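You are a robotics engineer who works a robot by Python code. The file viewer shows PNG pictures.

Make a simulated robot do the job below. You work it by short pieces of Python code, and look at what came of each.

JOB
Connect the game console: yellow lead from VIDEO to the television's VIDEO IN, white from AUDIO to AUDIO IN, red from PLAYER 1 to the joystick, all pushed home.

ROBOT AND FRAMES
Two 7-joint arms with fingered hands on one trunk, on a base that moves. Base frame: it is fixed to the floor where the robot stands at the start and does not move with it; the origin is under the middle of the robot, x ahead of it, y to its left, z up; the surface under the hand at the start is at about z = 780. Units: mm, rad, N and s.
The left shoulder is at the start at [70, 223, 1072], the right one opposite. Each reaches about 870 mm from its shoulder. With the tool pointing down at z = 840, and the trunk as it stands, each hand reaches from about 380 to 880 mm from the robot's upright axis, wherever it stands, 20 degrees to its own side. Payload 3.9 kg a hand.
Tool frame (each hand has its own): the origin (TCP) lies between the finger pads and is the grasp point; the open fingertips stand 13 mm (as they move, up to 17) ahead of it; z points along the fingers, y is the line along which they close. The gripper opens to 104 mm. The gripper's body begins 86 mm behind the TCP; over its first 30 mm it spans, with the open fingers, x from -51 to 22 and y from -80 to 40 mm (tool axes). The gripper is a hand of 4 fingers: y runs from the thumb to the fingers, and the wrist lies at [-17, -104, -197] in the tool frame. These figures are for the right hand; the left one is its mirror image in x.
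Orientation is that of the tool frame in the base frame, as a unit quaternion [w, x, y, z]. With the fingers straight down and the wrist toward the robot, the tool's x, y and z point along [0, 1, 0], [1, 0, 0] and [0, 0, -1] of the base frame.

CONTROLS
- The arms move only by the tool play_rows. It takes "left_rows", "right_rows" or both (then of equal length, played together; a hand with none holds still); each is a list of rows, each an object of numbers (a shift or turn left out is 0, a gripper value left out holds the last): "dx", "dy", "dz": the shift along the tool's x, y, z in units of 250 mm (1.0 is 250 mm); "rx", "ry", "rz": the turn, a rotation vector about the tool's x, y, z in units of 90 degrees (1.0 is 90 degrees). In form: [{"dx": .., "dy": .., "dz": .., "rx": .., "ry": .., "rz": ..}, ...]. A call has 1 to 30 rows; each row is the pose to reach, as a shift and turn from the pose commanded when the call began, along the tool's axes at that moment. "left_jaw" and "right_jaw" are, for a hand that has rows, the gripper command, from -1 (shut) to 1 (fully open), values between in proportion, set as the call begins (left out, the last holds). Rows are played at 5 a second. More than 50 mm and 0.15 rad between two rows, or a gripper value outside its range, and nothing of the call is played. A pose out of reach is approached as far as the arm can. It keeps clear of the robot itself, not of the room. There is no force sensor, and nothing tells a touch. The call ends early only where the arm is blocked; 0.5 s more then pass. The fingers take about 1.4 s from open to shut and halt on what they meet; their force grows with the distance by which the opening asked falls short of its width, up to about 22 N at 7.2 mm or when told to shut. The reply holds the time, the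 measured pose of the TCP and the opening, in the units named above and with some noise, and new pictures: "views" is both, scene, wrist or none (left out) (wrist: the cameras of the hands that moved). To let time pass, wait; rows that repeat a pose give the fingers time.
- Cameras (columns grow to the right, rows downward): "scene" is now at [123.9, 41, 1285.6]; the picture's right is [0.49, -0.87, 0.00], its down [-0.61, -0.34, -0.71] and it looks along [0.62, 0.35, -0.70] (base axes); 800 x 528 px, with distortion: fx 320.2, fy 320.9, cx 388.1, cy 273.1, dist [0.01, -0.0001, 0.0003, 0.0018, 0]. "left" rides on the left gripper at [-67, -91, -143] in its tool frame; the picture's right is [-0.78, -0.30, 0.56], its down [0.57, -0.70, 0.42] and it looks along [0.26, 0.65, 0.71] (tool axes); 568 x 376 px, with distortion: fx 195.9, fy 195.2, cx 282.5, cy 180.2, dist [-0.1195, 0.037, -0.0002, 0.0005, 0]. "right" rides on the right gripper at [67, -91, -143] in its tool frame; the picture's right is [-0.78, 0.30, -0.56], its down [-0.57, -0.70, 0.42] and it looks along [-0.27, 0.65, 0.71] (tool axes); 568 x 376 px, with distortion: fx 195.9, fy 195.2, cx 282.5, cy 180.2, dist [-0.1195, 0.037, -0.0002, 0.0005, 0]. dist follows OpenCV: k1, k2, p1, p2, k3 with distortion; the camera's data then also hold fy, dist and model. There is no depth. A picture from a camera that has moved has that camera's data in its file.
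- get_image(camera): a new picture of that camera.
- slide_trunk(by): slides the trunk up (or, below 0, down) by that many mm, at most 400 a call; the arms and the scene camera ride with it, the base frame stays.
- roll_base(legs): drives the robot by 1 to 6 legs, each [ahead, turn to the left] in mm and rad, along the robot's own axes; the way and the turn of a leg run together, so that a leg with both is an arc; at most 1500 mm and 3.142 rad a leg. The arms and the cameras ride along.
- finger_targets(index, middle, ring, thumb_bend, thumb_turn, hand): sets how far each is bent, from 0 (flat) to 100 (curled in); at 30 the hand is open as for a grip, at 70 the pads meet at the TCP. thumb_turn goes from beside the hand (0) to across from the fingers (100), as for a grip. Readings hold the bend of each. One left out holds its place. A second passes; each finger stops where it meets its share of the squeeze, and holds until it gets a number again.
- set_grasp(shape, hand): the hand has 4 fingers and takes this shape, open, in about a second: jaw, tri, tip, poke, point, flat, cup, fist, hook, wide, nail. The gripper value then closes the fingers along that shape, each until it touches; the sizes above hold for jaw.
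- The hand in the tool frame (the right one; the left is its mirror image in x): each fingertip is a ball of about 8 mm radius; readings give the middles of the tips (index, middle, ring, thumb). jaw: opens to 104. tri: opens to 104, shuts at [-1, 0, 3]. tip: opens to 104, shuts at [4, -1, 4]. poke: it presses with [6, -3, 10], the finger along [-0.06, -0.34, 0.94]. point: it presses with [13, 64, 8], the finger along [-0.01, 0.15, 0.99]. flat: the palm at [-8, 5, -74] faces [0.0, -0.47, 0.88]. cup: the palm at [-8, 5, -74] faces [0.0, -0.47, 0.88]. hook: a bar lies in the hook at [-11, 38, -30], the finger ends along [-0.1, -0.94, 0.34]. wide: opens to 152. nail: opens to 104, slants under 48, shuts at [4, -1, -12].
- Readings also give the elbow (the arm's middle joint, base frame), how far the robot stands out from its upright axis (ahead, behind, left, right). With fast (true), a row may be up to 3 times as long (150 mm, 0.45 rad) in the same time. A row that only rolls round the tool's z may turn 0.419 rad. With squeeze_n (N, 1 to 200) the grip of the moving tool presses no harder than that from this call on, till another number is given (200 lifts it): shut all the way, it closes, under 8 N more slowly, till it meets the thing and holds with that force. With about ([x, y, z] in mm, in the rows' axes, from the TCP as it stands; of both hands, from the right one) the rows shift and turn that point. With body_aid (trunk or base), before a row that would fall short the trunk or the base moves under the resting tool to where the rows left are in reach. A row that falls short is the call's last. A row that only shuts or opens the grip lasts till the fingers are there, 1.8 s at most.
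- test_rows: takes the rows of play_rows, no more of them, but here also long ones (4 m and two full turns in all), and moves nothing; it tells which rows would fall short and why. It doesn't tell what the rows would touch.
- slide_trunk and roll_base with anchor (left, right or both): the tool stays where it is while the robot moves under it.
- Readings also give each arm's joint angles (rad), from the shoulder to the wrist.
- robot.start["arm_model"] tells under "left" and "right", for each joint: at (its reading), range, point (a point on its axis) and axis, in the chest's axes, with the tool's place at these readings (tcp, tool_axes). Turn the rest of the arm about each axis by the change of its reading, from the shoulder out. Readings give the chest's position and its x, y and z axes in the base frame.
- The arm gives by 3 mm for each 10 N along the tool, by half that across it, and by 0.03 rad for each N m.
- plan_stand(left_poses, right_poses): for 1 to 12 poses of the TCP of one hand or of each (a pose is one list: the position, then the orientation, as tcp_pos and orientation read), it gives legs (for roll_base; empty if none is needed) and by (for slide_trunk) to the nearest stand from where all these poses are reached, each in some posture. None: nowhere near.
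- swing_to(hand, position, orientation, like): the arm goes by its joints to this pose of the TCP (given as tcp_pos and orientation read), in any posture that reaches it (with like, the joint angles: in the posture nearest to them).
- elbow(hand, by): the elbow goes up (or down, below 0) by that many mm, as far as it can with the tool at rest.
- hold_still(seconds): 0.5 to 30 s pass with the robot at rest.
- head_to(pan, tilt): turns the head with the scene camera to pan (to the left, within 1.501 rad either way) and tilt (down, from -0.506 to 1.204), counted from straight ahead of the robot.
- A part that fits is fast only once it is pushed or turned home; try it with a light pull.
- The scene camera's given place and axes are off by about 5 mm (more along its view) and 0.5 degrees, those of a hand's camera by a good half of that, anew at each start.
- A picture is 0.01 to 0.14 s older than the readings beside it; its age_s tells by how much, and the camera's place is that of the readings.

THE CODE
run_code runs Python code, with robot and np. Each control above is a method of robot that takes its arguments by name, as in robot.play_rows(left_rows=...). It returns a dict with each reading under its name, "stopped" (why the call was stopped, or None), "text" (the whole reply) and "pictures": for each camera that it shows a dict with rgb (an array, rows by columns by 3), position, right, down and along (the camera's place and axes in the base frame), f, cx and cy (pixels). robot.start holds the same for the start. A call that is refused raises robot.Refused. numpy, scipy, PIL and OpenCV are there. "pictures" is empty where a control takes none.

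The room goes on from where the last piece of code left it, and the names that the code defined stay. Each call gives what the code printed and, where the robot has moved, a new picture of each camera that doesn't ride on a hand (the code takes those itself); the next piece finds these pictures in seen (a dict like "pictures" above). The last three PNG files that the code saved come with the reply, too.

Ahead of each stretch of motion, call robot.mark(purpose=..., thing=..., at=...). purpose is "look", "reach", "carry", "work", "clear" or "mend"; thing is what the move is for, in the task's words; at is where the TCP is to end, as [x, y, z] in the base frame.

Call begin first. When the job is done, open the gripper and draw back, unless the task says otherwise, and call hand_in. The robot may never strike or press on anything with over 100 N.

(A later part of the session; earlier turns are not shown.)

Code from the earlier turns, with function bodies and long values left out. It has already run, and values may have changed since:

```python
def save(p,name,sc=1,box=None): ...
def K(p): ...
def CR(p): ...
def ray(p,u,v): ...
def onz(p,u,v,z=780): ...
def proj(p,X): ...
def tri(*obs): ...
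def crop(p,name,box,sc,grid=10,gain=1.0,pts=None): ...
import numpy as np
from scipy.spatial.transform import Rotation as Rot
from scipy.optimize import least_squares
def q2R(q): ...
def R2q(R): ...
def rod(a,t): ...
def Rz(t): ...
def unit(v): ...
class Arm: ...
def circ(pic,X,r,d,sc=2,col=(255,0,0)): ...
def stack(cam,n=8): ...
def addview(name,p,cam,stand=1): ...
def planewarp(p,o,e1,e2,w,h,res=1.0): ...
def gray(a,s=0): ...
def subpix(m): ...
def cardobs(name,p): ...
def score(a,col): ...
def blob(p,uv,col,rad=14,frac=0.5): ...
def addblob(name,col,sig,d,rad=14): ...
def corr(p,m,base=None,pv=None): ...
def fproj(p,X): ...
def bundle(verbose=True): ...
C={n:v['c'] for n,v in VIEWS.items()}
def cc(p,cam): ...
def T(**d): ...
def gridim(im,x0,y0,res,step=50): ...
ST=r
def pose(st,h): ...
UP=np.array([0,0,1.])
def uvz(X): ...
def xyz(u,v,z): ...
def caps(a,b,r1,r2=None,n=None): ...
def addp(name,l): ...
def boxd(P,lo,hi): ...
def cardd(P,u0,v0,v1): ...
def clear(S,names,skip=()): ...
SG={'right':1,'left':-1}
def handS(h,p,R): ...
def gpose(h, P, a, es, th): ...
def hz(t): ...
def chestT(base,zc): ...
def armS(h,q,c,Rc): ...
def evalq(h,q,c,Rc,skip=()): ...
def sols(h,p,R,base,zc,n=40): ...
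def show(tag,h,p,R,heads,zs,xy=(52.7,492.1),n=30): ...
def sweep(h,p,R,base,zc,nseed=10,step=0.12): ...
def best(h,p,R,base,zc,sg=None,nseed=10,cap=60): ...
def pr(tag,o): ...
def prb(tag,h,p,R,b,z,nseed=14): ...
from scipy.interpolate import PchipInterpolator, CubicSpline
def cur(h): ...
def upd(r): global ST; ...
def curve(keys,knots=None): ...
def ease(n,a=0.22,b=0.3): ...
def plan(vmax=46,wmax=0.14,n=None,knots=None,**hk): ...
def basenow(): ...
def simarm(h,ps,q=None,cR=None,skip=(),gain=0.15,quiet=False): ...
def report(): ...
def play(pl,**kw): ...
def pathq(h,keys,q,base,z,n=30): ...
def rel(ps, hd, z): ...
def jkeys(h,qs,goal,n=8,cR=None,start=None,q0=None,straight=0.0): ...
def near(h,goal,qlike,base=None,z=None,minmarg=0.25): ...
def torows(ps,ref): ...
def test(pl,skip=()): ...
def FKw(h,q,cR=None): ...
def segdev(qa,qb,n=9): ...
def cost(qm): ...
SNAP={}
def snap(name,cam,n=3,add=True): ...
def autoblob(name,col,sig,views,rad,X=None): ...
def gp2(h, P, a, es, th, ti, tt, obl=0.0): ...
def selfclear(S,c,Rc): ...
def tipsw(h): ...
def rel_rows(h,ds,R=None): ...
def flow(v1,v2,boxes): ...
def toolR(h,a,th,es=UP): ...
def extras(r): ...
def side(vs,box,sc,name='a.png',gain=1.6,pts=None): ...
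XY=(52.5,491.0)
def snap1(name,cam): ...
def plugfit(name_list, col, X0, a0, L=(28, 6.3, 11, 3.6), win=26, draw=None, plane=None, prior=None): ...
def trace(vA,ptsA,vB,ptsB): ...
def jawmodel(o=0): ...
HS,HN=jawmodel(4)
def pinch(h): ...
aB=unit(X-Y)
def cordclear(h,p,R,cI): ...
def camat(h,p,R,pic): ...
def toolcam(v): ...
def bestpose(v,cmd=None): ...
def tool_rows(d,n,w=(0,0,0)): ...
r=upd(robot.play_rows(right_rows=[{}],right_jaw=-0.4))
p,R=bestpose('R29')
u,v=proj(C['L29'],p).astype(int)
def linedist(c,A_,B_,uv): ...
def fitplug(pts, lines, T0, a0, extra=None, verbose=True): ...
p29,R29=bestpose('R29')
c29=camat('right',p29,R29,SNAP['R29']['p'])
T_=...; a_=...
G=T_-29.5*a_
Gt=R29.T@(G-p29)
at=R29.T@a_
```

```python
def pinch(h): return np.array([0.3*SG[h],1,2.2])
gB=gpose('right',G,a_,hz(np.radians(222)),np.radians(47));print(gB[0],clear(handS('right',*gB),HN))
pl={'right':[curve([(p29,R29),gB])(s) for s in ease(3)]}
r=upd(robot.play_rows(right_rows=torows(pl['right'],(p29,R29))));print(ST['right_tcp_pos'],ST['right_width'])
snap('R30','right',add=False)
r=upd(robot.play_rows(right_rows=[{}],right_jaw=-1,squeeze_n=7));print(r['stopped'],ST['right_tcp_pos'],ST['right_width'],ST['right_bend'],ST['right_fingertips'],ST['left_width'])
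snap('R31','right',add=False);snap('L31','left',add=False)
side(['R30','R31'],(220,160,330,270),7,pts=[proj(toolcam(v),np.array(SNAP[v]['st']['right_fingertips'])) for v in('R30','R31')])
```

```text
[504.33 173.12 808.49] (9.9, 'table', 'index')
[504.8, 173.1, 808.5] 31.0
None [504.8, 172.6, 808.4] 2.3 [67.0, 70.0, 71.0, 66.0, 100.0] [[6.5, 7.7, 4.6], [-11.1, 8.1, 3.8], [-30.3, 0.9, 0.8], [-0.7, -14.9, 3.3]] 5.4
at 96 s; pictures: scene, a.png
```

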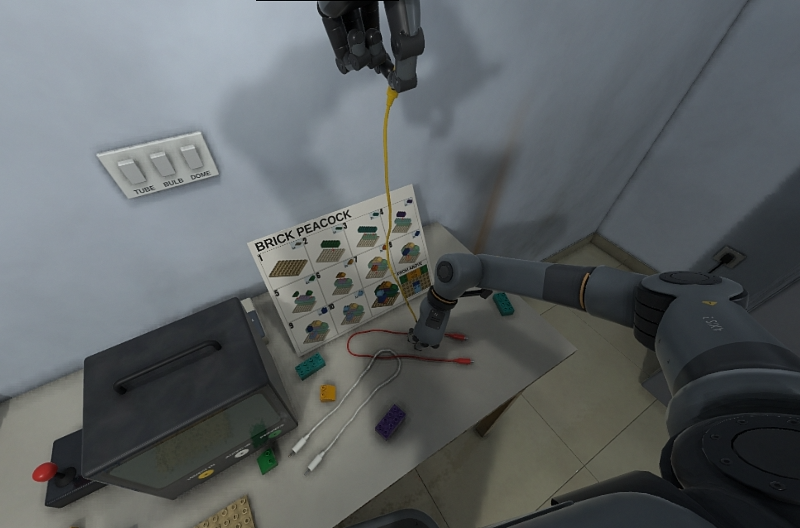

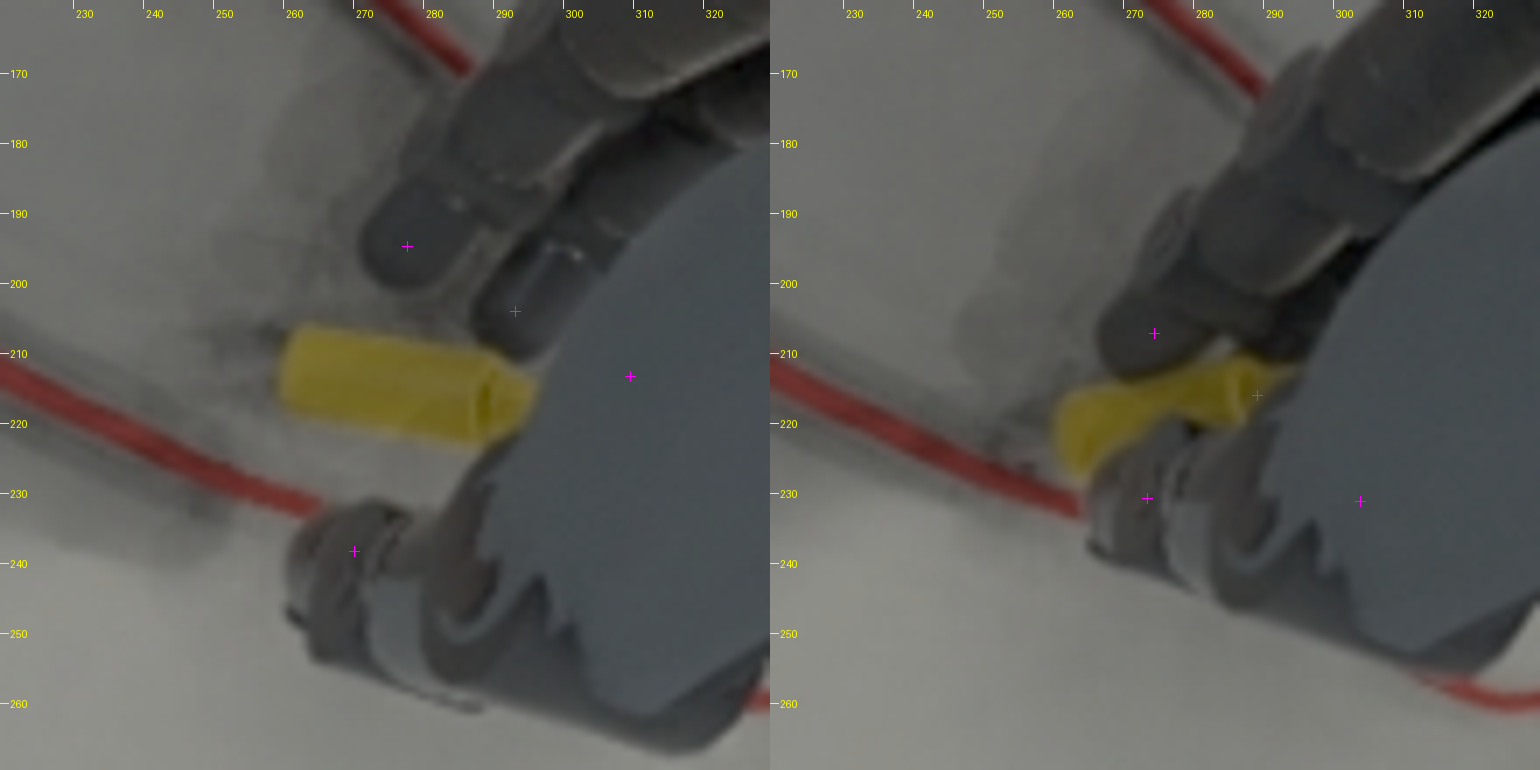

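```python
robot.mark(purpose="carry",thing="yellow lead",at=(gB[0]+[-10,-5,70]).round().tolist())
r=upd(robot.play_rows(right_rows=rel_rows('right',[[0,0,6],[-1,0,16],[-3,-1,30],[-6,-3,46],[-9,-4,62],[-10,-5,70]]),right_jaw=-1,squeeze_n=14));print(r['stopped'],ST['right_tcp_pos'],ST['right_width'],ST['right_bend'],ST['right_fingertips'],ST['left_width'])
snap('R32','right',add=False);snap('L32','left',add=False)
side(['R31','R32'],(220,160,330,270),7,pts=[proj(toolcam(v),np.array(SNAP[v]['st']['right_fingertips'])) for v in('R31','R32')])
```

```text
None [497.6, 167.6, 880.0] 0.8 [66.0, 70.0, 72.0, 67.0, 100.0] [[6.5, 7.7, 4.6], [-11.1, 8.1, 3.8], [-29.3, 0.2, 0.5], [-1.4, -13.4, 3.1]] 5.5
at 98 s; pictures: scene, a.png
```

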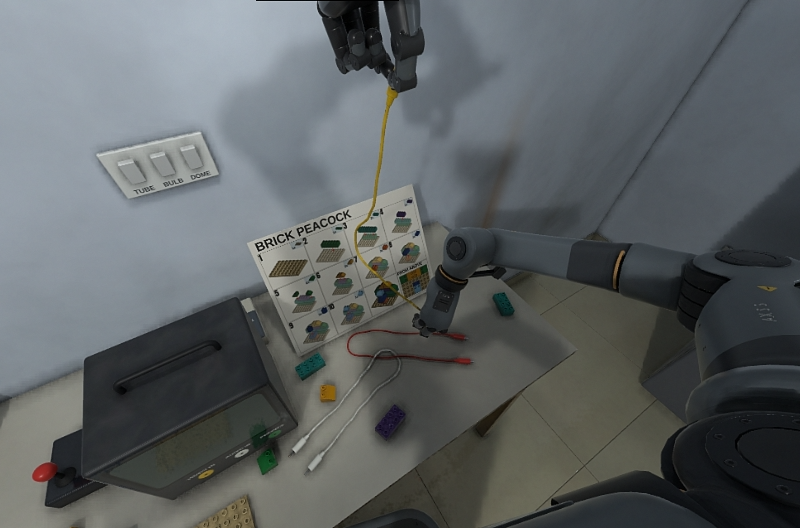

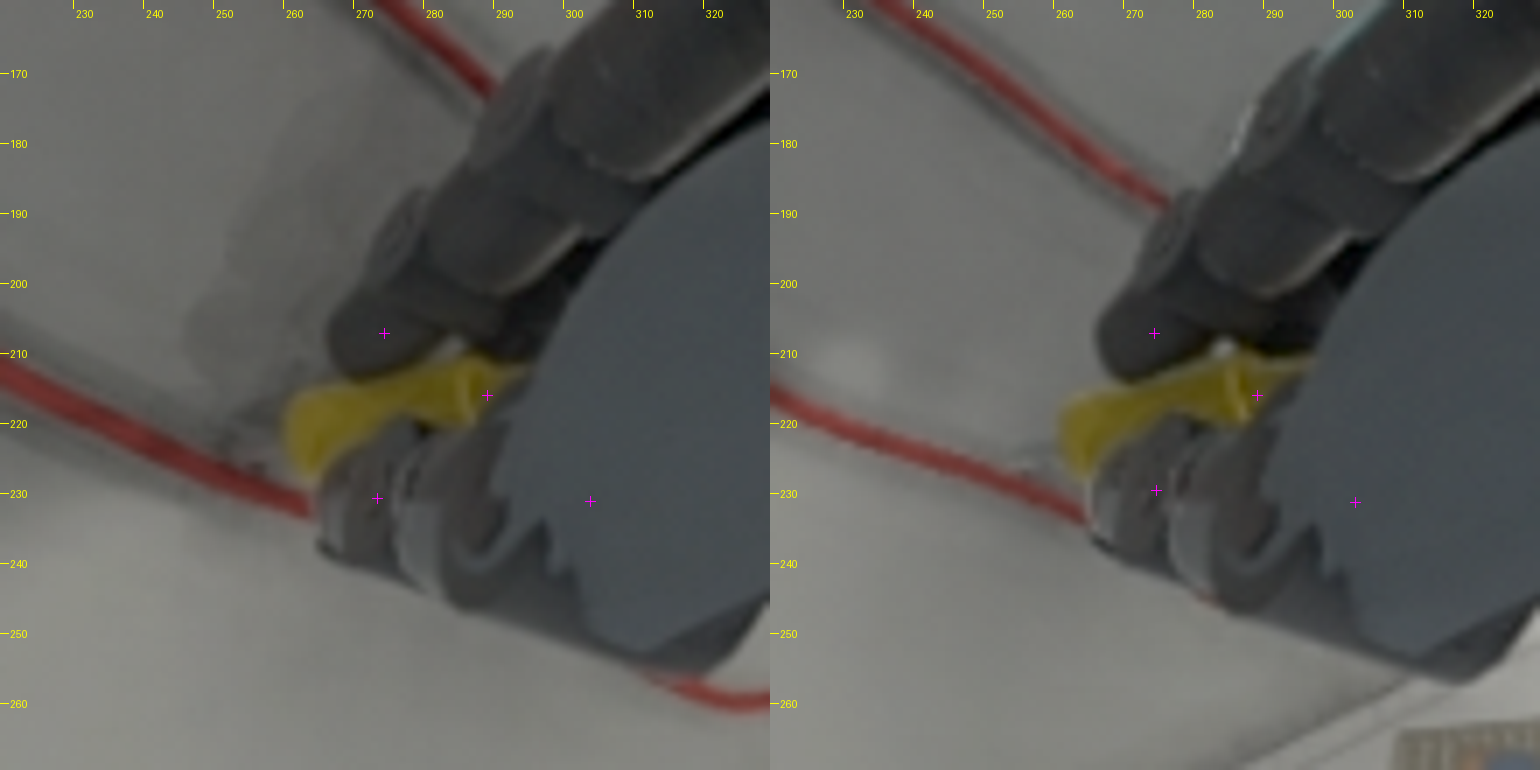

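```python
def handhand(pl):
    n=len(next(iter(pl.values())));w=(1e9,)
    for i in range(n):
        A_=handS('left',*(pl['left'][i] if 'left' in pl else cur('left')));B_=handS('right',*(pl['right'][i] if 'right' in pl else cur('right')))
        D=np.linalg.norm(A_[:,None,:3]-B_[None,:,:3],axis=2)-A_[:,3:4]-B_[None,:,3];w=min(w,(round(D.min()),i))
    d=[np.linalg.norm((pl['left'][i] if 'left' in pl else cur('left'))[0]-(pl['right'][i] if 'right' in pl else cur('right'))[0]) for i in range(n)]
    print('hand-hand',w,'tcp dist',round(min(d)),round(max(d)))
gL=gpose('left',np.array([405,250,890.]),-UP,hz(np.radians(140)),np.radians(38))
qL=near('left',gL,[1.1,0.5,-1.6,1.3,-1.25,0.9,0.5])
ks=jkeys('left',[qL],gL,n=6);print(np.array([k[0] for k in ks]));print([np.degrees(np.arctan2(k[1][1,0],k[1][0,0])).round() for k in [cur('left')]+ks])
bow=[(k[0]+np.sin(np.pi*(i+1)/6)*np.array([0,70,0]),k[1]) for i,k in enumerate(ks)]
RRn=cur('right')[1]
pl=plan(left=bow,right=[(np.array([465,110,1020.]),RRn),(np.array([440,110,1210.]),RRn)],vmax=36);test(pl);handhand(pl)
```

```text
near (40.0, 'TV', 'fore') 122.3 0.74 3 [ 0.95  0.54 -1.83  1.77 -0.61 -0.47  0.59] [ 428.  728. 1160.]
[[ 506.44  213.49 1274.12]
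 [ 481.31  180.21 1192.57]
 [ 462.18  165.08 1127.18]
 [ 452.69  170.74 1060.48]
 [ 439.71  199.73  980.82]
 [ 404.32  251.71  891.59]]
[np.float64(98.0), np.float64(117.0), np.float64(147.0), np.float64(172.0), np.float64(-163.0), np.float64(-112.0), np.float64(-36.0)]
left 37 rows hand (65.6, 'TV', 'wrist', 28) arm (40.6, 'TV', 'fore', 34) marg (0.46, 6, 0) self 102.0 q [ 1.06  0.52 -1.92  1.76 -0.68 -0.5   0.77] elbow [ 444.  712. 1183.]
right 37 rows hand (83.6, 'table', 'index', 0) arm (227.9, 'card', 'fore', 0) marg (0.41, 6, 35) self 202.4 q [ 1.05  1.71 -0.92  1.79 -0.94  1.6   0.78] elbow [ 102.  -25. 1381.]
['every row is in reach']
hand-hand (55, 19) tcp dist 122 501
at 98 s; pictures: scene
```

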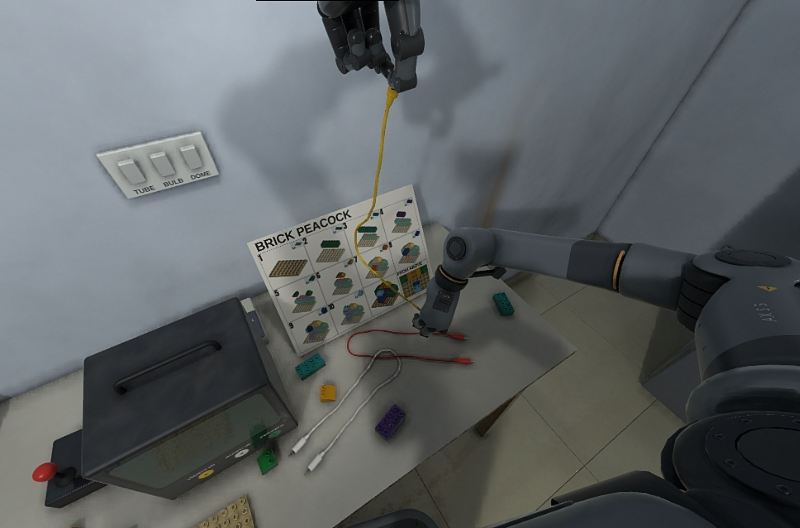

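```python
def yawkeys(h,goal,dyaw,n=5,via=None,start=None):
    # turn about the vertical by dyaw (signed), the rest of the turn blended in
    p0,R0=start or cur(h);Rr=Rot.from_matrix(Rz(dyaw).T@goal[1]@R0.T).as_rotvec();ks=[]
    P=[p0]+(via or [])+[goal[0]];d=np.r_[0,np.cumsum([np.linalg.norm(b-a) for a,b in zip(P,P[1:])])];f=PchipInterpolator(d/d[-1],np.array(P),axis=0)
    for s in np.linspace(0,1,n+1)[1:]: ks.append((f(s),Rz(dyaw*s)@Rot.from_rotvec(Rr*s).as_matrix()@R0))
    return ks
y0=98
for spot in([405,250,830],[340,430,830]):
  for yw,dy in((215,-63),(195,-83),(175,-103),(160,242),(130,212),(100,182)):
    g_=gpose('left',np.array(spot,float),-UP,hz(np.radians(yw-4.4)),np.radians(38))
    cv=curve([cur('left')]+yawkeys('left',g_,np.radians(dy),via=[np.array([420,330,1130.])]));print(spot,yw,end=' ')
    import io,contextlib
    b=io.StringIO()
    with contextlib.redirect_stdout(b): simarm('left',[cv(s) for s in np.linspace(0,1,30)],gain=0.5,skip=('table',))
    L_=b.getvalue().strip().split('\n');print(len(L_)-1,L_[-1])
```

```text
[405, 250, 830] 215 0 left 30 rows hand (171.3, 'TV', 'ring', 18) arm (151.2, 'TV', 'fore', 29) marg (0.03, 2, 28) self 49.2 q [ 1.32 -0.37 -1.97  1.08 -2.68  1.53 -2.03] elbow [ 346.  473. 1202.]
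[405, 250, 830] 195 0 left 30 rows hand (174.2, 'TV', 'thumb', 18) arm (156.7, 'TV', 'fore', 29) marg (0.07, 2, 29) self 45.9 q [ 1.54 -0.33 -2.12  1.35 -2.7   1.34 -1.92] elbow [ 364.  467. 1248.]
[405, 250, 830] 175 1 left 30 rows hand (170.1, 'TV', 'thumb', 19) arm (151.5, 'TV', 'fore', 29) marg (0.03, 5, 29) self 54.7 q [ 1.77 -0.37 -2.27  1.53 -2.83  1.15 -1.7 ] elbow [ 353.  447. 1293.]
[405, 250, 830] 160 0 left 30 rows hand (22.9, 'TV', 'cam', 23) arm (21.6, 'TV', 'fore', 26) marg (0.14, 6, 7) self 66.0 q [ 0.66  0.38 -1.73  1.57 -0.69 -0.66  0.55] elbow [ 366.  715. 1087.]
[405, 250, 830] 130 0 left 30 rows hand (27.3, 'TV', 'wrist', 27) arm (-15.6, 'TV', 'fore', 28) marg (0.19, 6, 6) self 64.9 q [ 0.67  0.5  -1.61  1.53 -0.51 -0.01  0.11] elbow [ 376.  747. 1101.]
[405, 250, 830] 100 0 left 30 rows hand (53.0, 'TV', 'wrist', 29) arm (-30.3, 'TV', 'fore', 29) marg (0.23, 6, 6) self 63.3 q [ 0.92  0.43 -1.74  1.26 -0.4   0.59 -0.05] elbow [ 421.  701. 1145.]
[340, 430, 830] 215 0 left 30 rows hand (111.9, 'TV', 'ring', 29) arm (162.5, 'TV', 'fore', 29) marg (0.04, 2, 29) self -14.5 q [ 1.55 -0.36 -2.26  1.69 -2.41  1.72 -1.43] elbow [ 358.  463. 1245.]
[340, 430, 830] 195 0 left 30 rows hand (117.8, 'TV', 'ring', 29) arm (149.2, 'TV', 'fore', 29) marg (0.07, 2, 29) self -18.5 q [ 1.57 -0.33 -2.34  1.88 -2.71  1.71 -1.48] elbow [ 367.  468. 1250.]
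[340, 430, 830] 175 2 left 30 rows hand (112.6, 'TV', 'thumb', 29) arm (153.9, 'TV', 'fore', 29) marg (0.03, 5, 28) self -11.9 q [ 1.73 -0.37 -2.38  2.01 -2.83  1.59 -1.49] elbow [ 356.  451. 1283.]
[340, 430, 830] 160 0 left 30 rows hand (16.0, 'TV', 'cam', 22) arm (34.6, 'TV', 'fore', 24) marg (0.13, 6, 7) self 47.6 q [-0.    0.88 -1.35  1.94 -1.22 -0.39  0.5 ] elbow [ 218.  894. 1100.]
[340, 430, 830] 130 0 left 30 rows hand (-25.5, 'TV', 'cam', 24) arm (-10.6, 'TV', 'fore', 26) marg (0.17, 6, 8) self 63.8 q [ 0.19  1.01 -1.41  1.95 -0.57  0.1  -0.23] elbow [ 270.  906. 1133.]
[340, 430, 830] 100 0 left 30 rows hand (-47.4, 'TV', 'cam', 26) arm (-45.5, 'TV', 'fore', 28) marg (0.21, 6, 8) self 62.1 q [ 0.72  0.98 -1.77  1.77 -0.51  0.54 -0.24] elbow [ 378.  860. 1179.]
at 98 s; pictures: none, as the robot has not moved
```

```python
def simq(h,keys,start,q,cR,n=30,skip=('table',),gain=0.5):
    cv=curve([start]+keys);b=io.StringIO()
    with contextlib.redirect_stdout(b): q=simarm(h,[cv(s) for s in np.linspace(0,1,n)],q,cR,skip=skip,gain=gain)
    L_=b.getvalue().strip().split('\n');return q,'fails %d %s'%(len(L_)-1,L_[-1])
def ride(p_R,hd2,z2=None):
    c,Rc=basenow();c2,R2=chestT((c[0],c[1],hd2),z2 or c[2]);M=R2@Rc.T;return c2+M@(p_R[0]-c),M@p_R[1]
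for hd2 in(-0.21,0.25):
  s0=ride(cur('left'),hd2);y0=np.degrees(np.arctan2(s0[1][1,0],s0[1][0,0]));cR=chestT((*XY,hd2),1305)
  for yw,sg in((235,-1),(210,-1),(185,-1),(160,1),(130,1),(100,1),(70,1)):
    dy=((yw+180-y0)%360)-(360 if sg<0 else 0)
    g_=gpose('left',np.array([480,600,1045.]),-UP,hz(np.radians(yw-4.4)),np.radians(38))
    q,t=simq('left',yawkeys('left',g_,np.radians(dy),via=[np.array([500,560,1250.])],start=s0),s0,None,cR,skip=('TV',));print(hd2,yw,round(dy),t)
```

```text
-0.21 235 -43 fails 0 left 30 rows hand (24.3, 'handle', 'mid', 29) arm (212.3, 'handle', 'fore', 29) marg (0.03, 4, 23) self 58.4 q [ 2.26  0.45 -2.3   2.41 -2.2   1.42 -1.37] elbow [ 405.  604. 1504.]
-0.21 210 -68 fails 9 left 30 rows hand (27.5, 'handle', 'mid', 29) arm (205.5, 'handle', 'fore', 29) marg (0.03, 1, 22) self -66.1 q [ 2.64 -0.37 -2.4   2.48 -2.41  1.15 -0.64] elbow [ 244.  422. 1453.]
-0.21 185 -93 fails 8 left 30 rows hand (32.5, 'handle', 'ring', 29) arm (166.4, 'handle', 'fore', 29) marg (0.03, 4, 20) self 93.4 q [-1.12  1.89  0.78  2.48 -2.71  0.32 -2.97] elbow [ 238.  960. 1394.]
-0.21 160 242 fails 1 left 30 rows hand (30.7, 'handle', 'thumb', 29) arm (145.6, 'handle', 'fore', 29) marg (0.03, 3, 13) self 91.8 q [ 1.66  2.11 -2.54  2.48 -0.04  0.24 -0.14] elbow [ 197.  969. 1383.]
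-0.21 130 212 fails 0 left 30 rows hand (21.6, 'handle', 'thumb', 29) arm (109.7, 'handle', 'fore', 29) marg (0.04, 3, 14) self 94.9 q [ 1.42  1.91 -2.22  2.25 -0.13  0.68 -0.22] elbow [ 255.  960. 1389.]
-0.21 100 182 fails 0 left 30 rows hand (11.0, 'handle', 'thumb', 29) arm (94.7, 'handle', 'fore', 29) marg (0.03, 3, 16) self 98.6 q [ 1.46  1.63 -2.14  1.91 -0.29  1.16 -0.25] elbow [ 330.  931. 1379.]
-0.21 70 152 fails 0 left 30 rows hand (6.6, 'handle', 'thumb', 29) arm (111.9, 'handle', 'fore', 29) marg (0.06, 3, 19) self 100.1 q [ 1.53  1.33 -2.13  1.62 -0.43  1.54 -0.43] elbow [ 400.  876. 1371.]
0.25 235 -70 fails 0 left 30 rows hand (24.3, 'handle', 'mid', 29) arm (212.3, 'handle', 'fore', 29) marg (0.38, 4, 27) self 78.7 q [ 2.13  0.34 -1.97  2.14 -2.35  1.39 -1.81] elbow [ 342.  726. 1469.]
0.25 210 -95 fails 0 left 30 rows hand (27.5, 'handle', 'mid', 29) arm (214.7, 'handle', 'fore', 29) marg (0.04, 5, 29) self 89.1 q [ 2.04  0.63 -2.03  2.38 -2.82  1.17 -2.  ] elbow [ 327.  815. 1464.]
0.25 185 -120 fails 0 left 30 rows hand (32.5, 'handle', 'ring', 29) arm (189.5, 'handle', 'fore', 29) marg (0.03, 5, 28) self 99.9 q [ 1.35  1.22 -1.56  2.4  -2.83  0.54 -2.97] elbow [ 221.  981. 1341.]
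0.25 160 215 fails 0 left 30 rows hand (30.6, 'handle', 'thumb', 28) arm (148.3, 'handle', 'fore', 28) marg (0.03, 6, 9) self 63.3 q [ 1.15  1.32 -1.72  2.25 -0.2   0.08  0.18] elbow [ 179. 1000. 1312.]
0.25 130 185 fails 0 left 30 rows hand (21.6, 'handle', 'thumb', 29) arm (109.7, 'handle', 'fore', 29) marg (0.04, 6, 12) self 65.4 q [ 1.37  1.18 -1.85  1.91 -0.22  0.73  0.05] elbow [ 227.  978. 1334.]
0.25 100 155 fails 0 left 30 rows hand (11.0, 'handle', 'thumb', 29) arm (94.7, 'handle', 'fore', 29) marg (0.09, 6, 13) self 63.4 q [ 1.49  0.9  -1.94  1.51 -0.26  1.29 -0.15] elbow [ 295.  925. 1336.]
0.25 70 125 fails 0 left 30 rows hand (6.6, 'handle', 'thumb', 29) arm (111.9, 'handle', 'fore', 29) marg (0.07, 6, 20) self 61.4 q [ 1.63  0.55 -2.13  1.12 -0.27  1.73 -0.48] elbow [ 354.  837. 1341.]
at 98 s; pictures: none, as the robot has not moved
```

```python
RLn=cur('left')[1]
RL1=RLn@Rot.from_rotvec([0,np.radians(-25),0]).as_matrix()
if (RL1[:,0][2]<RLn[:,0][2]): RL1=RLn@Rot.from_rotvec([0,np.radians(25),0]).as_matrix()
RL1=Rz(np.radians(-25))@RL1;print(RLn[:,0],RL1[:,0])
pl=plan(left=[(np.array([490,365,1300.]),RL1)],right=[(np.array([470,115,1050.]),RRn),(np.array([445,120,1290.]),RRn)],vmax=40);handhand(pl)
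if test(pl):
    robot.mark(purpose="carry",thing="yellow lead",at=[445,120,1290])
    play(pl);report()
    snap('R33','right',add=False);snap('L33','left',add=False);snap('S33','scene',add=False)
    crop(SNAP['R33']['p'],'a.png',(0,0,568,376),2.2,50,1.4);crop(SNAP['L33']['p'],'b.png',(0,0,568,376),2.2,50,1.4)
```

```text
[-0.14  0.96 -0.24] [0.29 0.94 0.19]
hand-hand (129, 13) tcp dist 248 498
left 14 rows hand (289.7, 'wall', 'index', 0) arm (348.7, 'TV', 'upper', 9) marg (0.45, 6, 0) self 101.1 q [ 2.18  0.87 -1.47  1.79 -1.55  1.53 -1.92] elbow [ 406.  716. 1520.]
right 14 rows hand (92.3, 'table', 'index', 0) arm (233.7, 'card', 'fore', 0) marg (0.22, 6, 13) self 204.5 q [ 1.23  1.63 -0.88  1.68 -0.91  1.78  0.9 ] elbow [ 127.  -22. 1388.]
['every row is in reach']
left err [ 1.6 -0.9 -1.5] mrad [ 1.37 -1.8   0.99]
right err [ 0.2 -1.8  0.9] mrad [0. 0. 0.]
["left joints allow a turn about the tool's z of: [0.873, -1.571]", "right joints allow a turn about the tool's z of: [2.269, -3.84]"]
left [ 491.6  364.1 1298.5] w 5.5 q [ 2.12  0.86 -1.41  1.79 -1.6   1.57 -1.92] elbow [417.4, 714.3, 1508.9] arm (348.9, 'wall', 'upper') hand (303.1, 'wall', 'ring')
right [ 445.2  118.2 1290.9] w 0.1 q [ 1.18  1.62 -0.82  1.67 -0.92  1.8   0.9 ] elbow [127.5, -22.1, 1385.2] arm (384.1, 'wall', 'fore') hand (381.2, 'wall', 'wrist')
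t 100.8 chest [52.2, 491.9, 1307.0] [53.4, 492.8, -0.209]
at 101 s; pictures: scene, a.png, b.png
```

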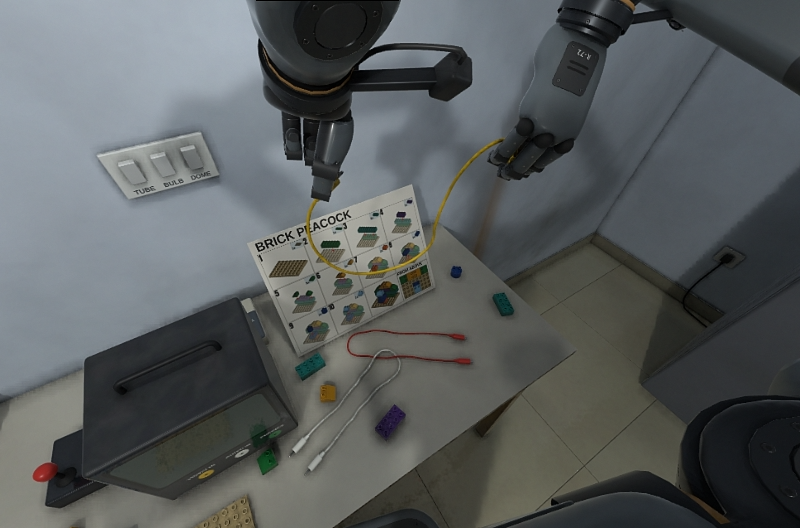

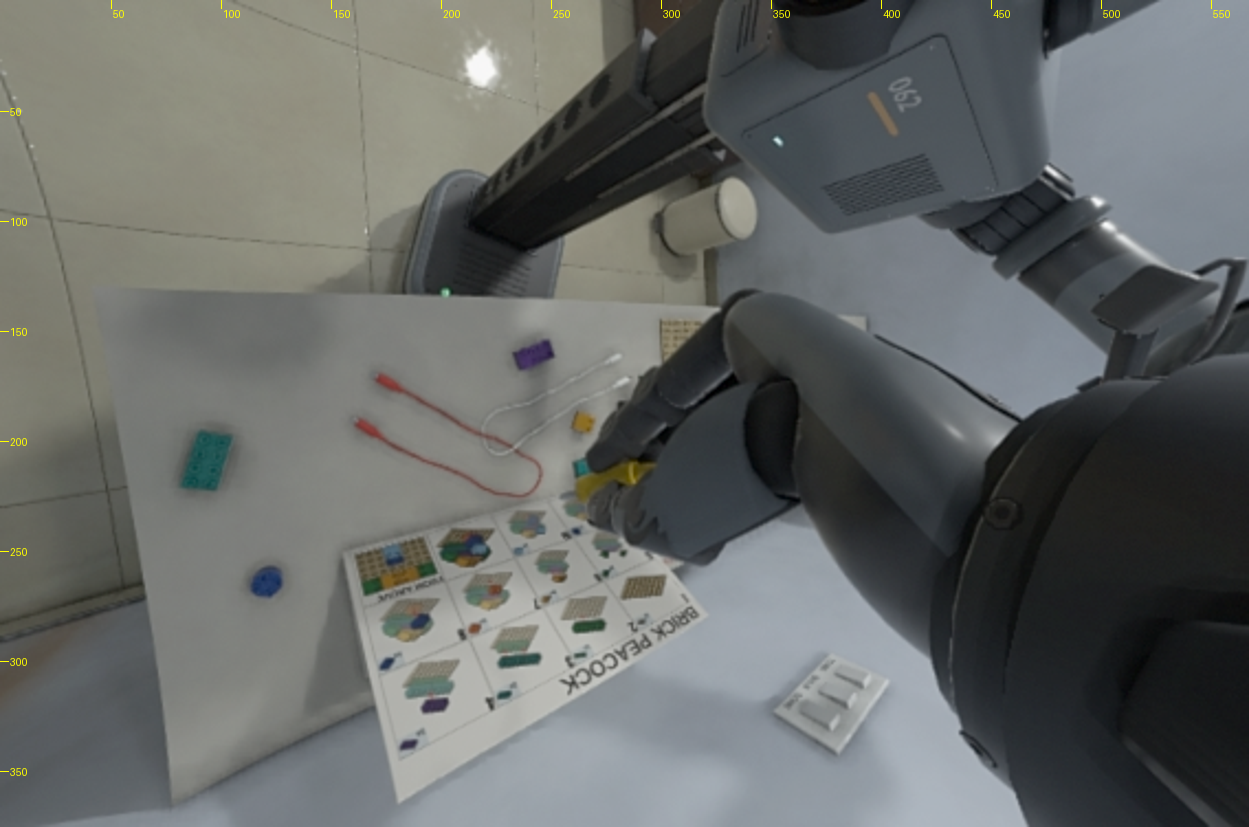

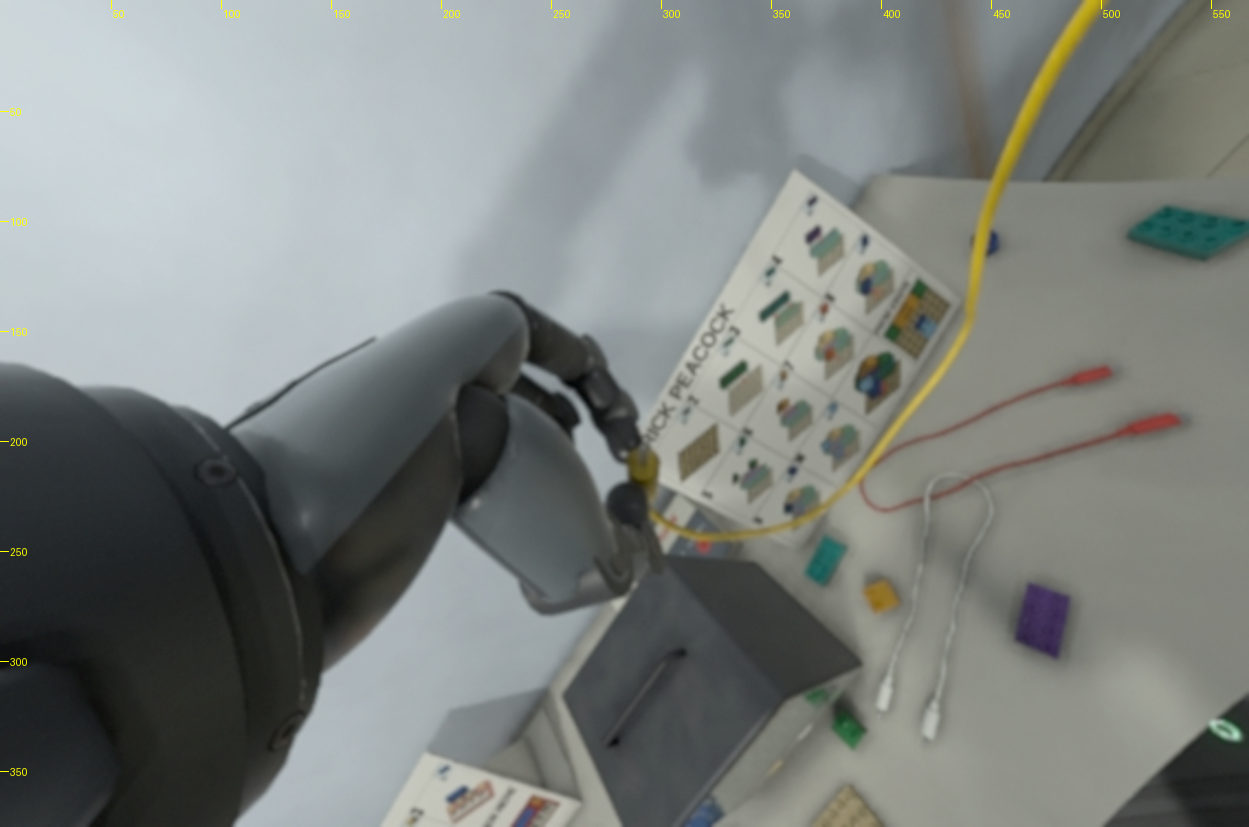

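```python
print(trace('L33',[(300,237),(325,244),(365,237),(395,214),(437,150),(460,60)],'S33',[(322,200),(310,215),(311,240),(327,263),(360,273),(395,270),(425,252),(436,228),(443,198),(463,168),(485,148),(500,141)]))
robot.mark(purpose="carry",thing="yellow lead",at=[505,572,1298])
r=upd(robot.roll_base(legs=[[0,0.46]]));print(r['stopped'],extras(r));report()
```

```text
[[ 494.24  383.68 1260.93    0.17]
 [ 490.7   385.18 1214.68    0.18]
 [ 474.65  353.63 1172.51    0.14]
 [ 472.74  308.21 1145.72    0.17]
 [ 472.64  216.31 1167.12    0.05]
 [ 445.87  204.4  1302.22    0.16]]
None []
left [ 502.6  572.1 1299.5] w 5.5 q [ 2.12  0.86 -1.41  1.79 -1.6   1.57 -1.92] elbow [279.7, 854.5, 1508.7] arm (381.0, 'wall', 'fore') hand (241.4, 'handle', 'index')
right [ 568.9  331.4 1289.3] w 0.1 q [ 1.18  1.62 -0.82  1.68 -0.92  1.79  0.9 ] elbow [348.1, 64.3, 1386.1] arm (217.2, 'wall', 'fore') hand (216.7, 'wall', 'wrist')
t 103.3 chest [53.8, 491.3, 1306.2] [55.6, 494.1, 0.25]
at 104 s; pictures: scene
```

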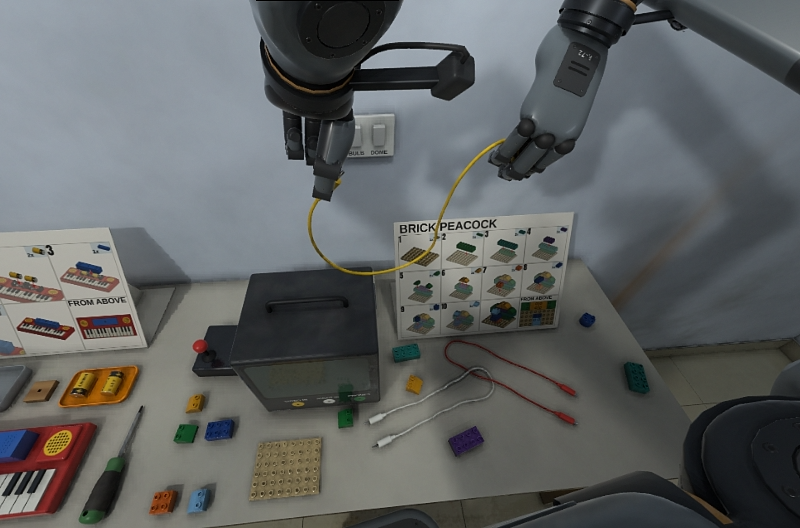

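```python
snap('S34','scene',add=False)
XY=(53.8,491.5)
gL=gpose('left',np.array([470,590,1068.]),-UP,hz(np.radians(252)),np.radians(38))
gR=(np.array([525,575,1455.]),Rz(np.radians(8))@cur('right')[1])
robot.mark(purpose="carry",thing="yellow lead",at=gL[0].round().tolist())
r=upd(robot.slide_trunk(by=130));report()
pl=plan(left=[(np.array([480,625,1240.]),curve([cur('left'),gL])(0.5)[1]),gL],right=[(np.array([560,380,1440.]),cur('right')[1]),gR],vmax=36,knots=dict(right=[0,0.5,1]));handhand(pl);test(pl)
```

```text
left [ 503.1  571.1 1428.4] w 5.5 q [ 2.12  0.86 -1.41  1.79 -1.6   1.57 -1.92] elbow [277.3, 851.8, 1639.5] arm (381.8, 'wall', 'fore') hand (278.8, 'wall', 'index')
right [ 569.1  330.6 1419.7] w 0.1 q [ 1.19  1.62 -0.83  1.68 -0.92  1.8   0.9 ] elbow [348.8, 64.2, 1510.5] arm (218.2, 'wall', 'fore') hand (216.3, 'wall', 'wrist')
t 106.2 chest [52.9, 491.6, 1435.4] [55.6, 494.1, 0.25]
hand-hand (126, 0) tcp dist 254 390
left 16 rows hand (37.1, 'handle', 'index', 15) arm (175.6, 'TV', 'fore', 15) marg (0.42, 6, 13) self 84.8 q [ 1.81  0.02 -2.02  1.69 -2.23  1.59 -1.69] elbow [ 374.  674. 1479.]
right 16 rows hand (216.3, 'wall', 'wrist', 0) arm (217.7, 'wall', 'fore', 0) marg (0.21, 6, 0) self 167.4 q [ 1.71  1.01 -1.15  1.52 -0.92  1.65  1.26] elbow [ 455.  219. 1550.]
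['every row is in reach']
at 106 s; pictures: scene
```

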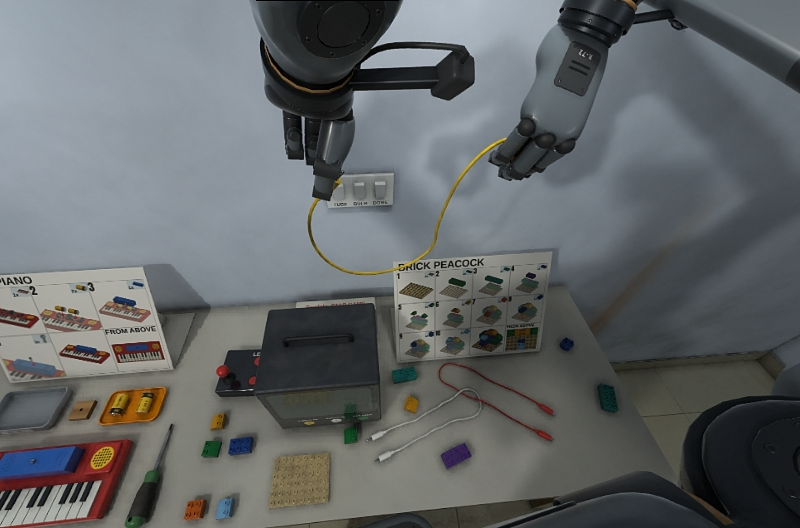

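```python
play(pl);report()
snap('R35','right',add=False);snap('L35','left',add=False);snap('S35','scene',add=False)
crop(SNAP['R35']['p'],'a.png',(0,0,568,376),2.2,50,1.4);crop(SNAP['L35']['p'],'b.png',(150,100,450,340),4,50,1.6)
```

```text
left err [-0.16 -1.43  1.61] mrad [-0.93 -2.25 -0.62]
right err [-0.6  0.  -1.3] mrad [ 2.59 -4.2  -4.09]
["left joints allow a turn about the tool's z of: [1.047, -0.698]", "right joints allow a turn about the tool's z of: [1.571, -4.363]"]
left [ 468.5  587.3 1071.2] w 5.4 q [ 1.76  0.05 -1.99  1.7  -2.29  1.64 -1.72] elbow [373.5, 688.8, 1470.2] arm (177.9, 'TV', 'fore') hand (38.4, 'handle', 'index')
right [ 524.4  575.  1453.7] w 0.1 q [ 1.58  0.94 -0.96  1.51 -1.04  1.74  1.32] elbow [467.6, 225.3, 1522.6] arm (237.7, 'wall', 'fore') hand (236.2, 'wall', 'wrist')
t 110.4 chest [53.2, 490.2, 1438.0] [55.6, 494.1, 0.25]
at 113 s; pictures: scene, a.png, b.png
```

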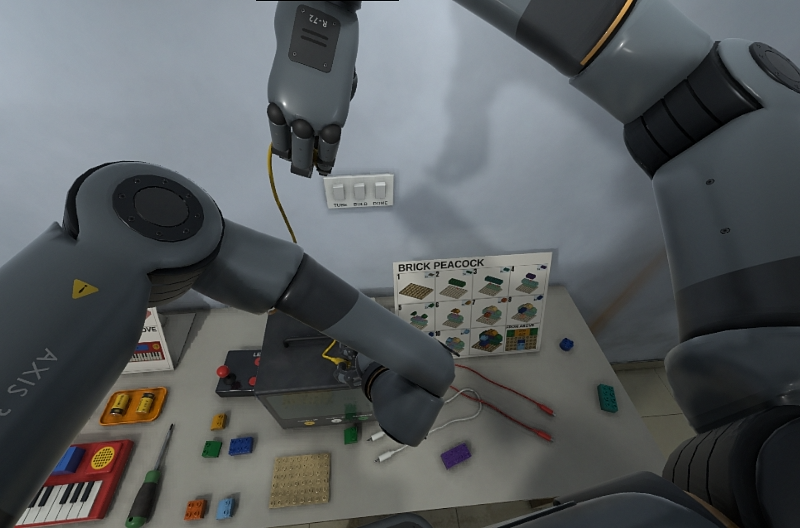

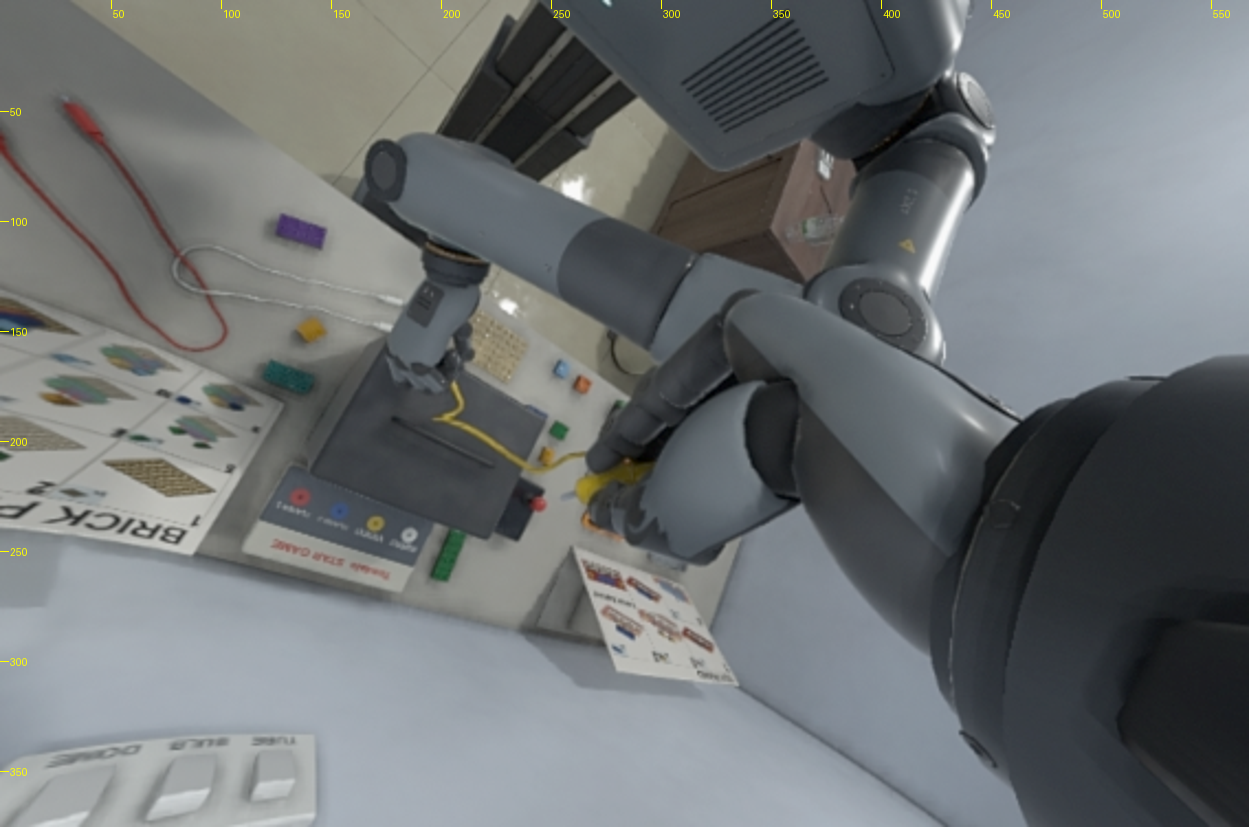

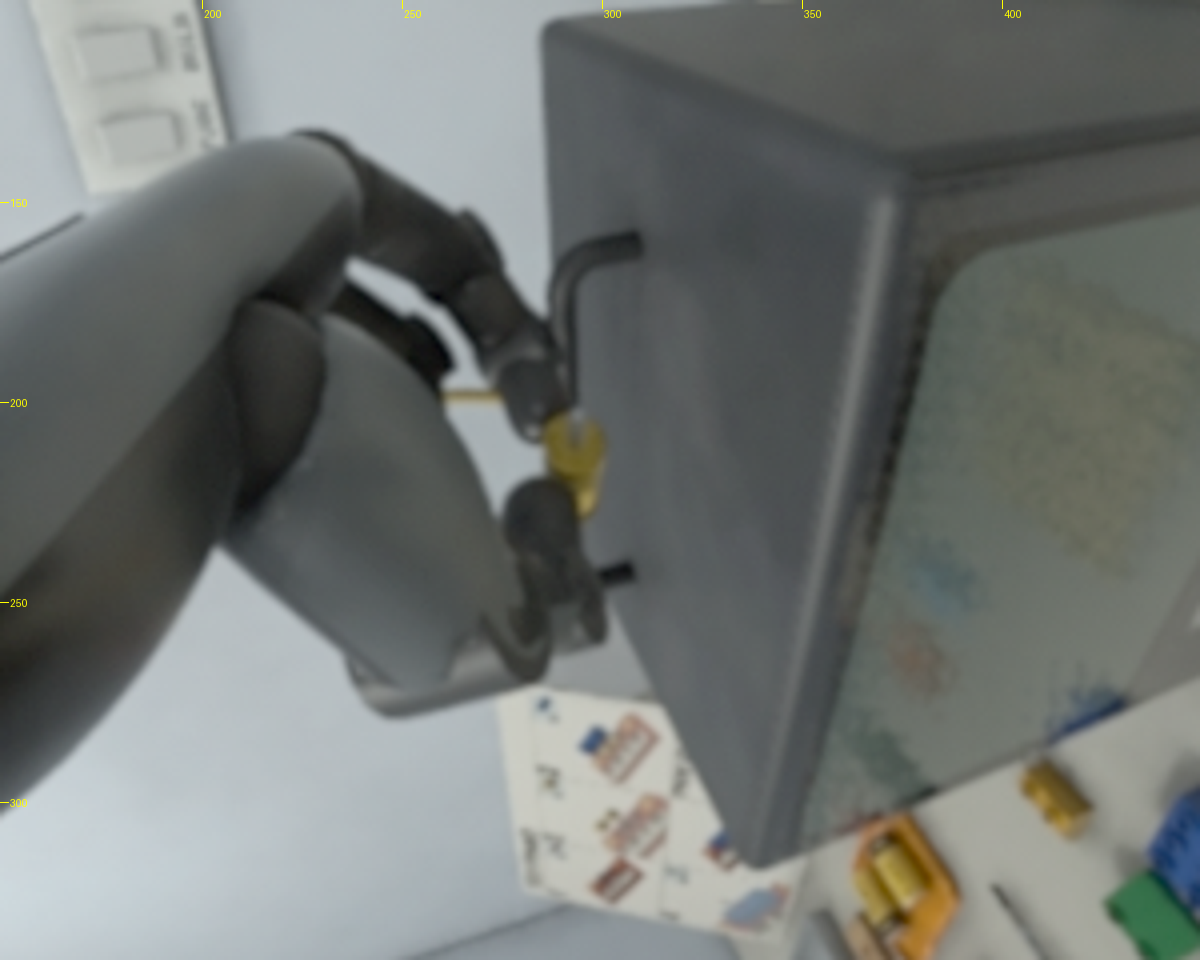

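```python
addview('R35',SNAP['R35']['p'],'right',3)
robot.mark(purpose="carry",thing="yellow lead",at=(cur('left')[0]+[0,0,-22]).round().tolist())
r=upd(robot.play_rows(left_rows=rel_rows('left',[[0,0,-8],[0,0,-17],[0,0,-22]])))
robot.mark(purpose="clear",thing="yellow lead",at=(cur('left')[0]+[-35,-30,40]).round().tolist())
r=upd(robot.play_rows(left_rows=rel_rows('left',[[0,0,0],[0,0,0],[-2,-5,5],[-12,-16,18],[-26,-26,32],[-35,-30,40]]),left_jaw=-0.4));print(ST['left_width'])
r=upd(robot.set_grasp(shape='jaw',hand='left'));report()
snap('R36','right',add=False);snap('L36','left',add=False);snap('S36','scene',add=False)
crop(SNAP['R36']['p'],'a.png',(140,120,300,260),6,10,1.6);crop(SNAP['L36']['p'],'b.png',(150,100,450,340),4,20,1.6)
```

```text
30.5
left [ 433.9  559.1 1088.7] w 93.7 q [ 1.77  0.   -1.91  1.74 -2.24  1.75 -1.7 ] elbow [375.1, 667.3, 1470.9] arm (216.9, 'TV', 'fore') hand (58.4, 'TV', 'index')
right [ 524.4  575.2 1455.3] w 0.3 q [ 1.58  0.94 -0.96  1.51 -1.04  1.74  1.32] elbow [469.1, 226.6, 1521.2] arm (237.9, 'wall', 'fore') hand (235.8, 'wall', 'wrist')
t 118.0 chest [52.9, 491.5, 1436.3] [55.6, 494.1, 0.25]
at 121 s; pictures: scene, a.png, b.png
```

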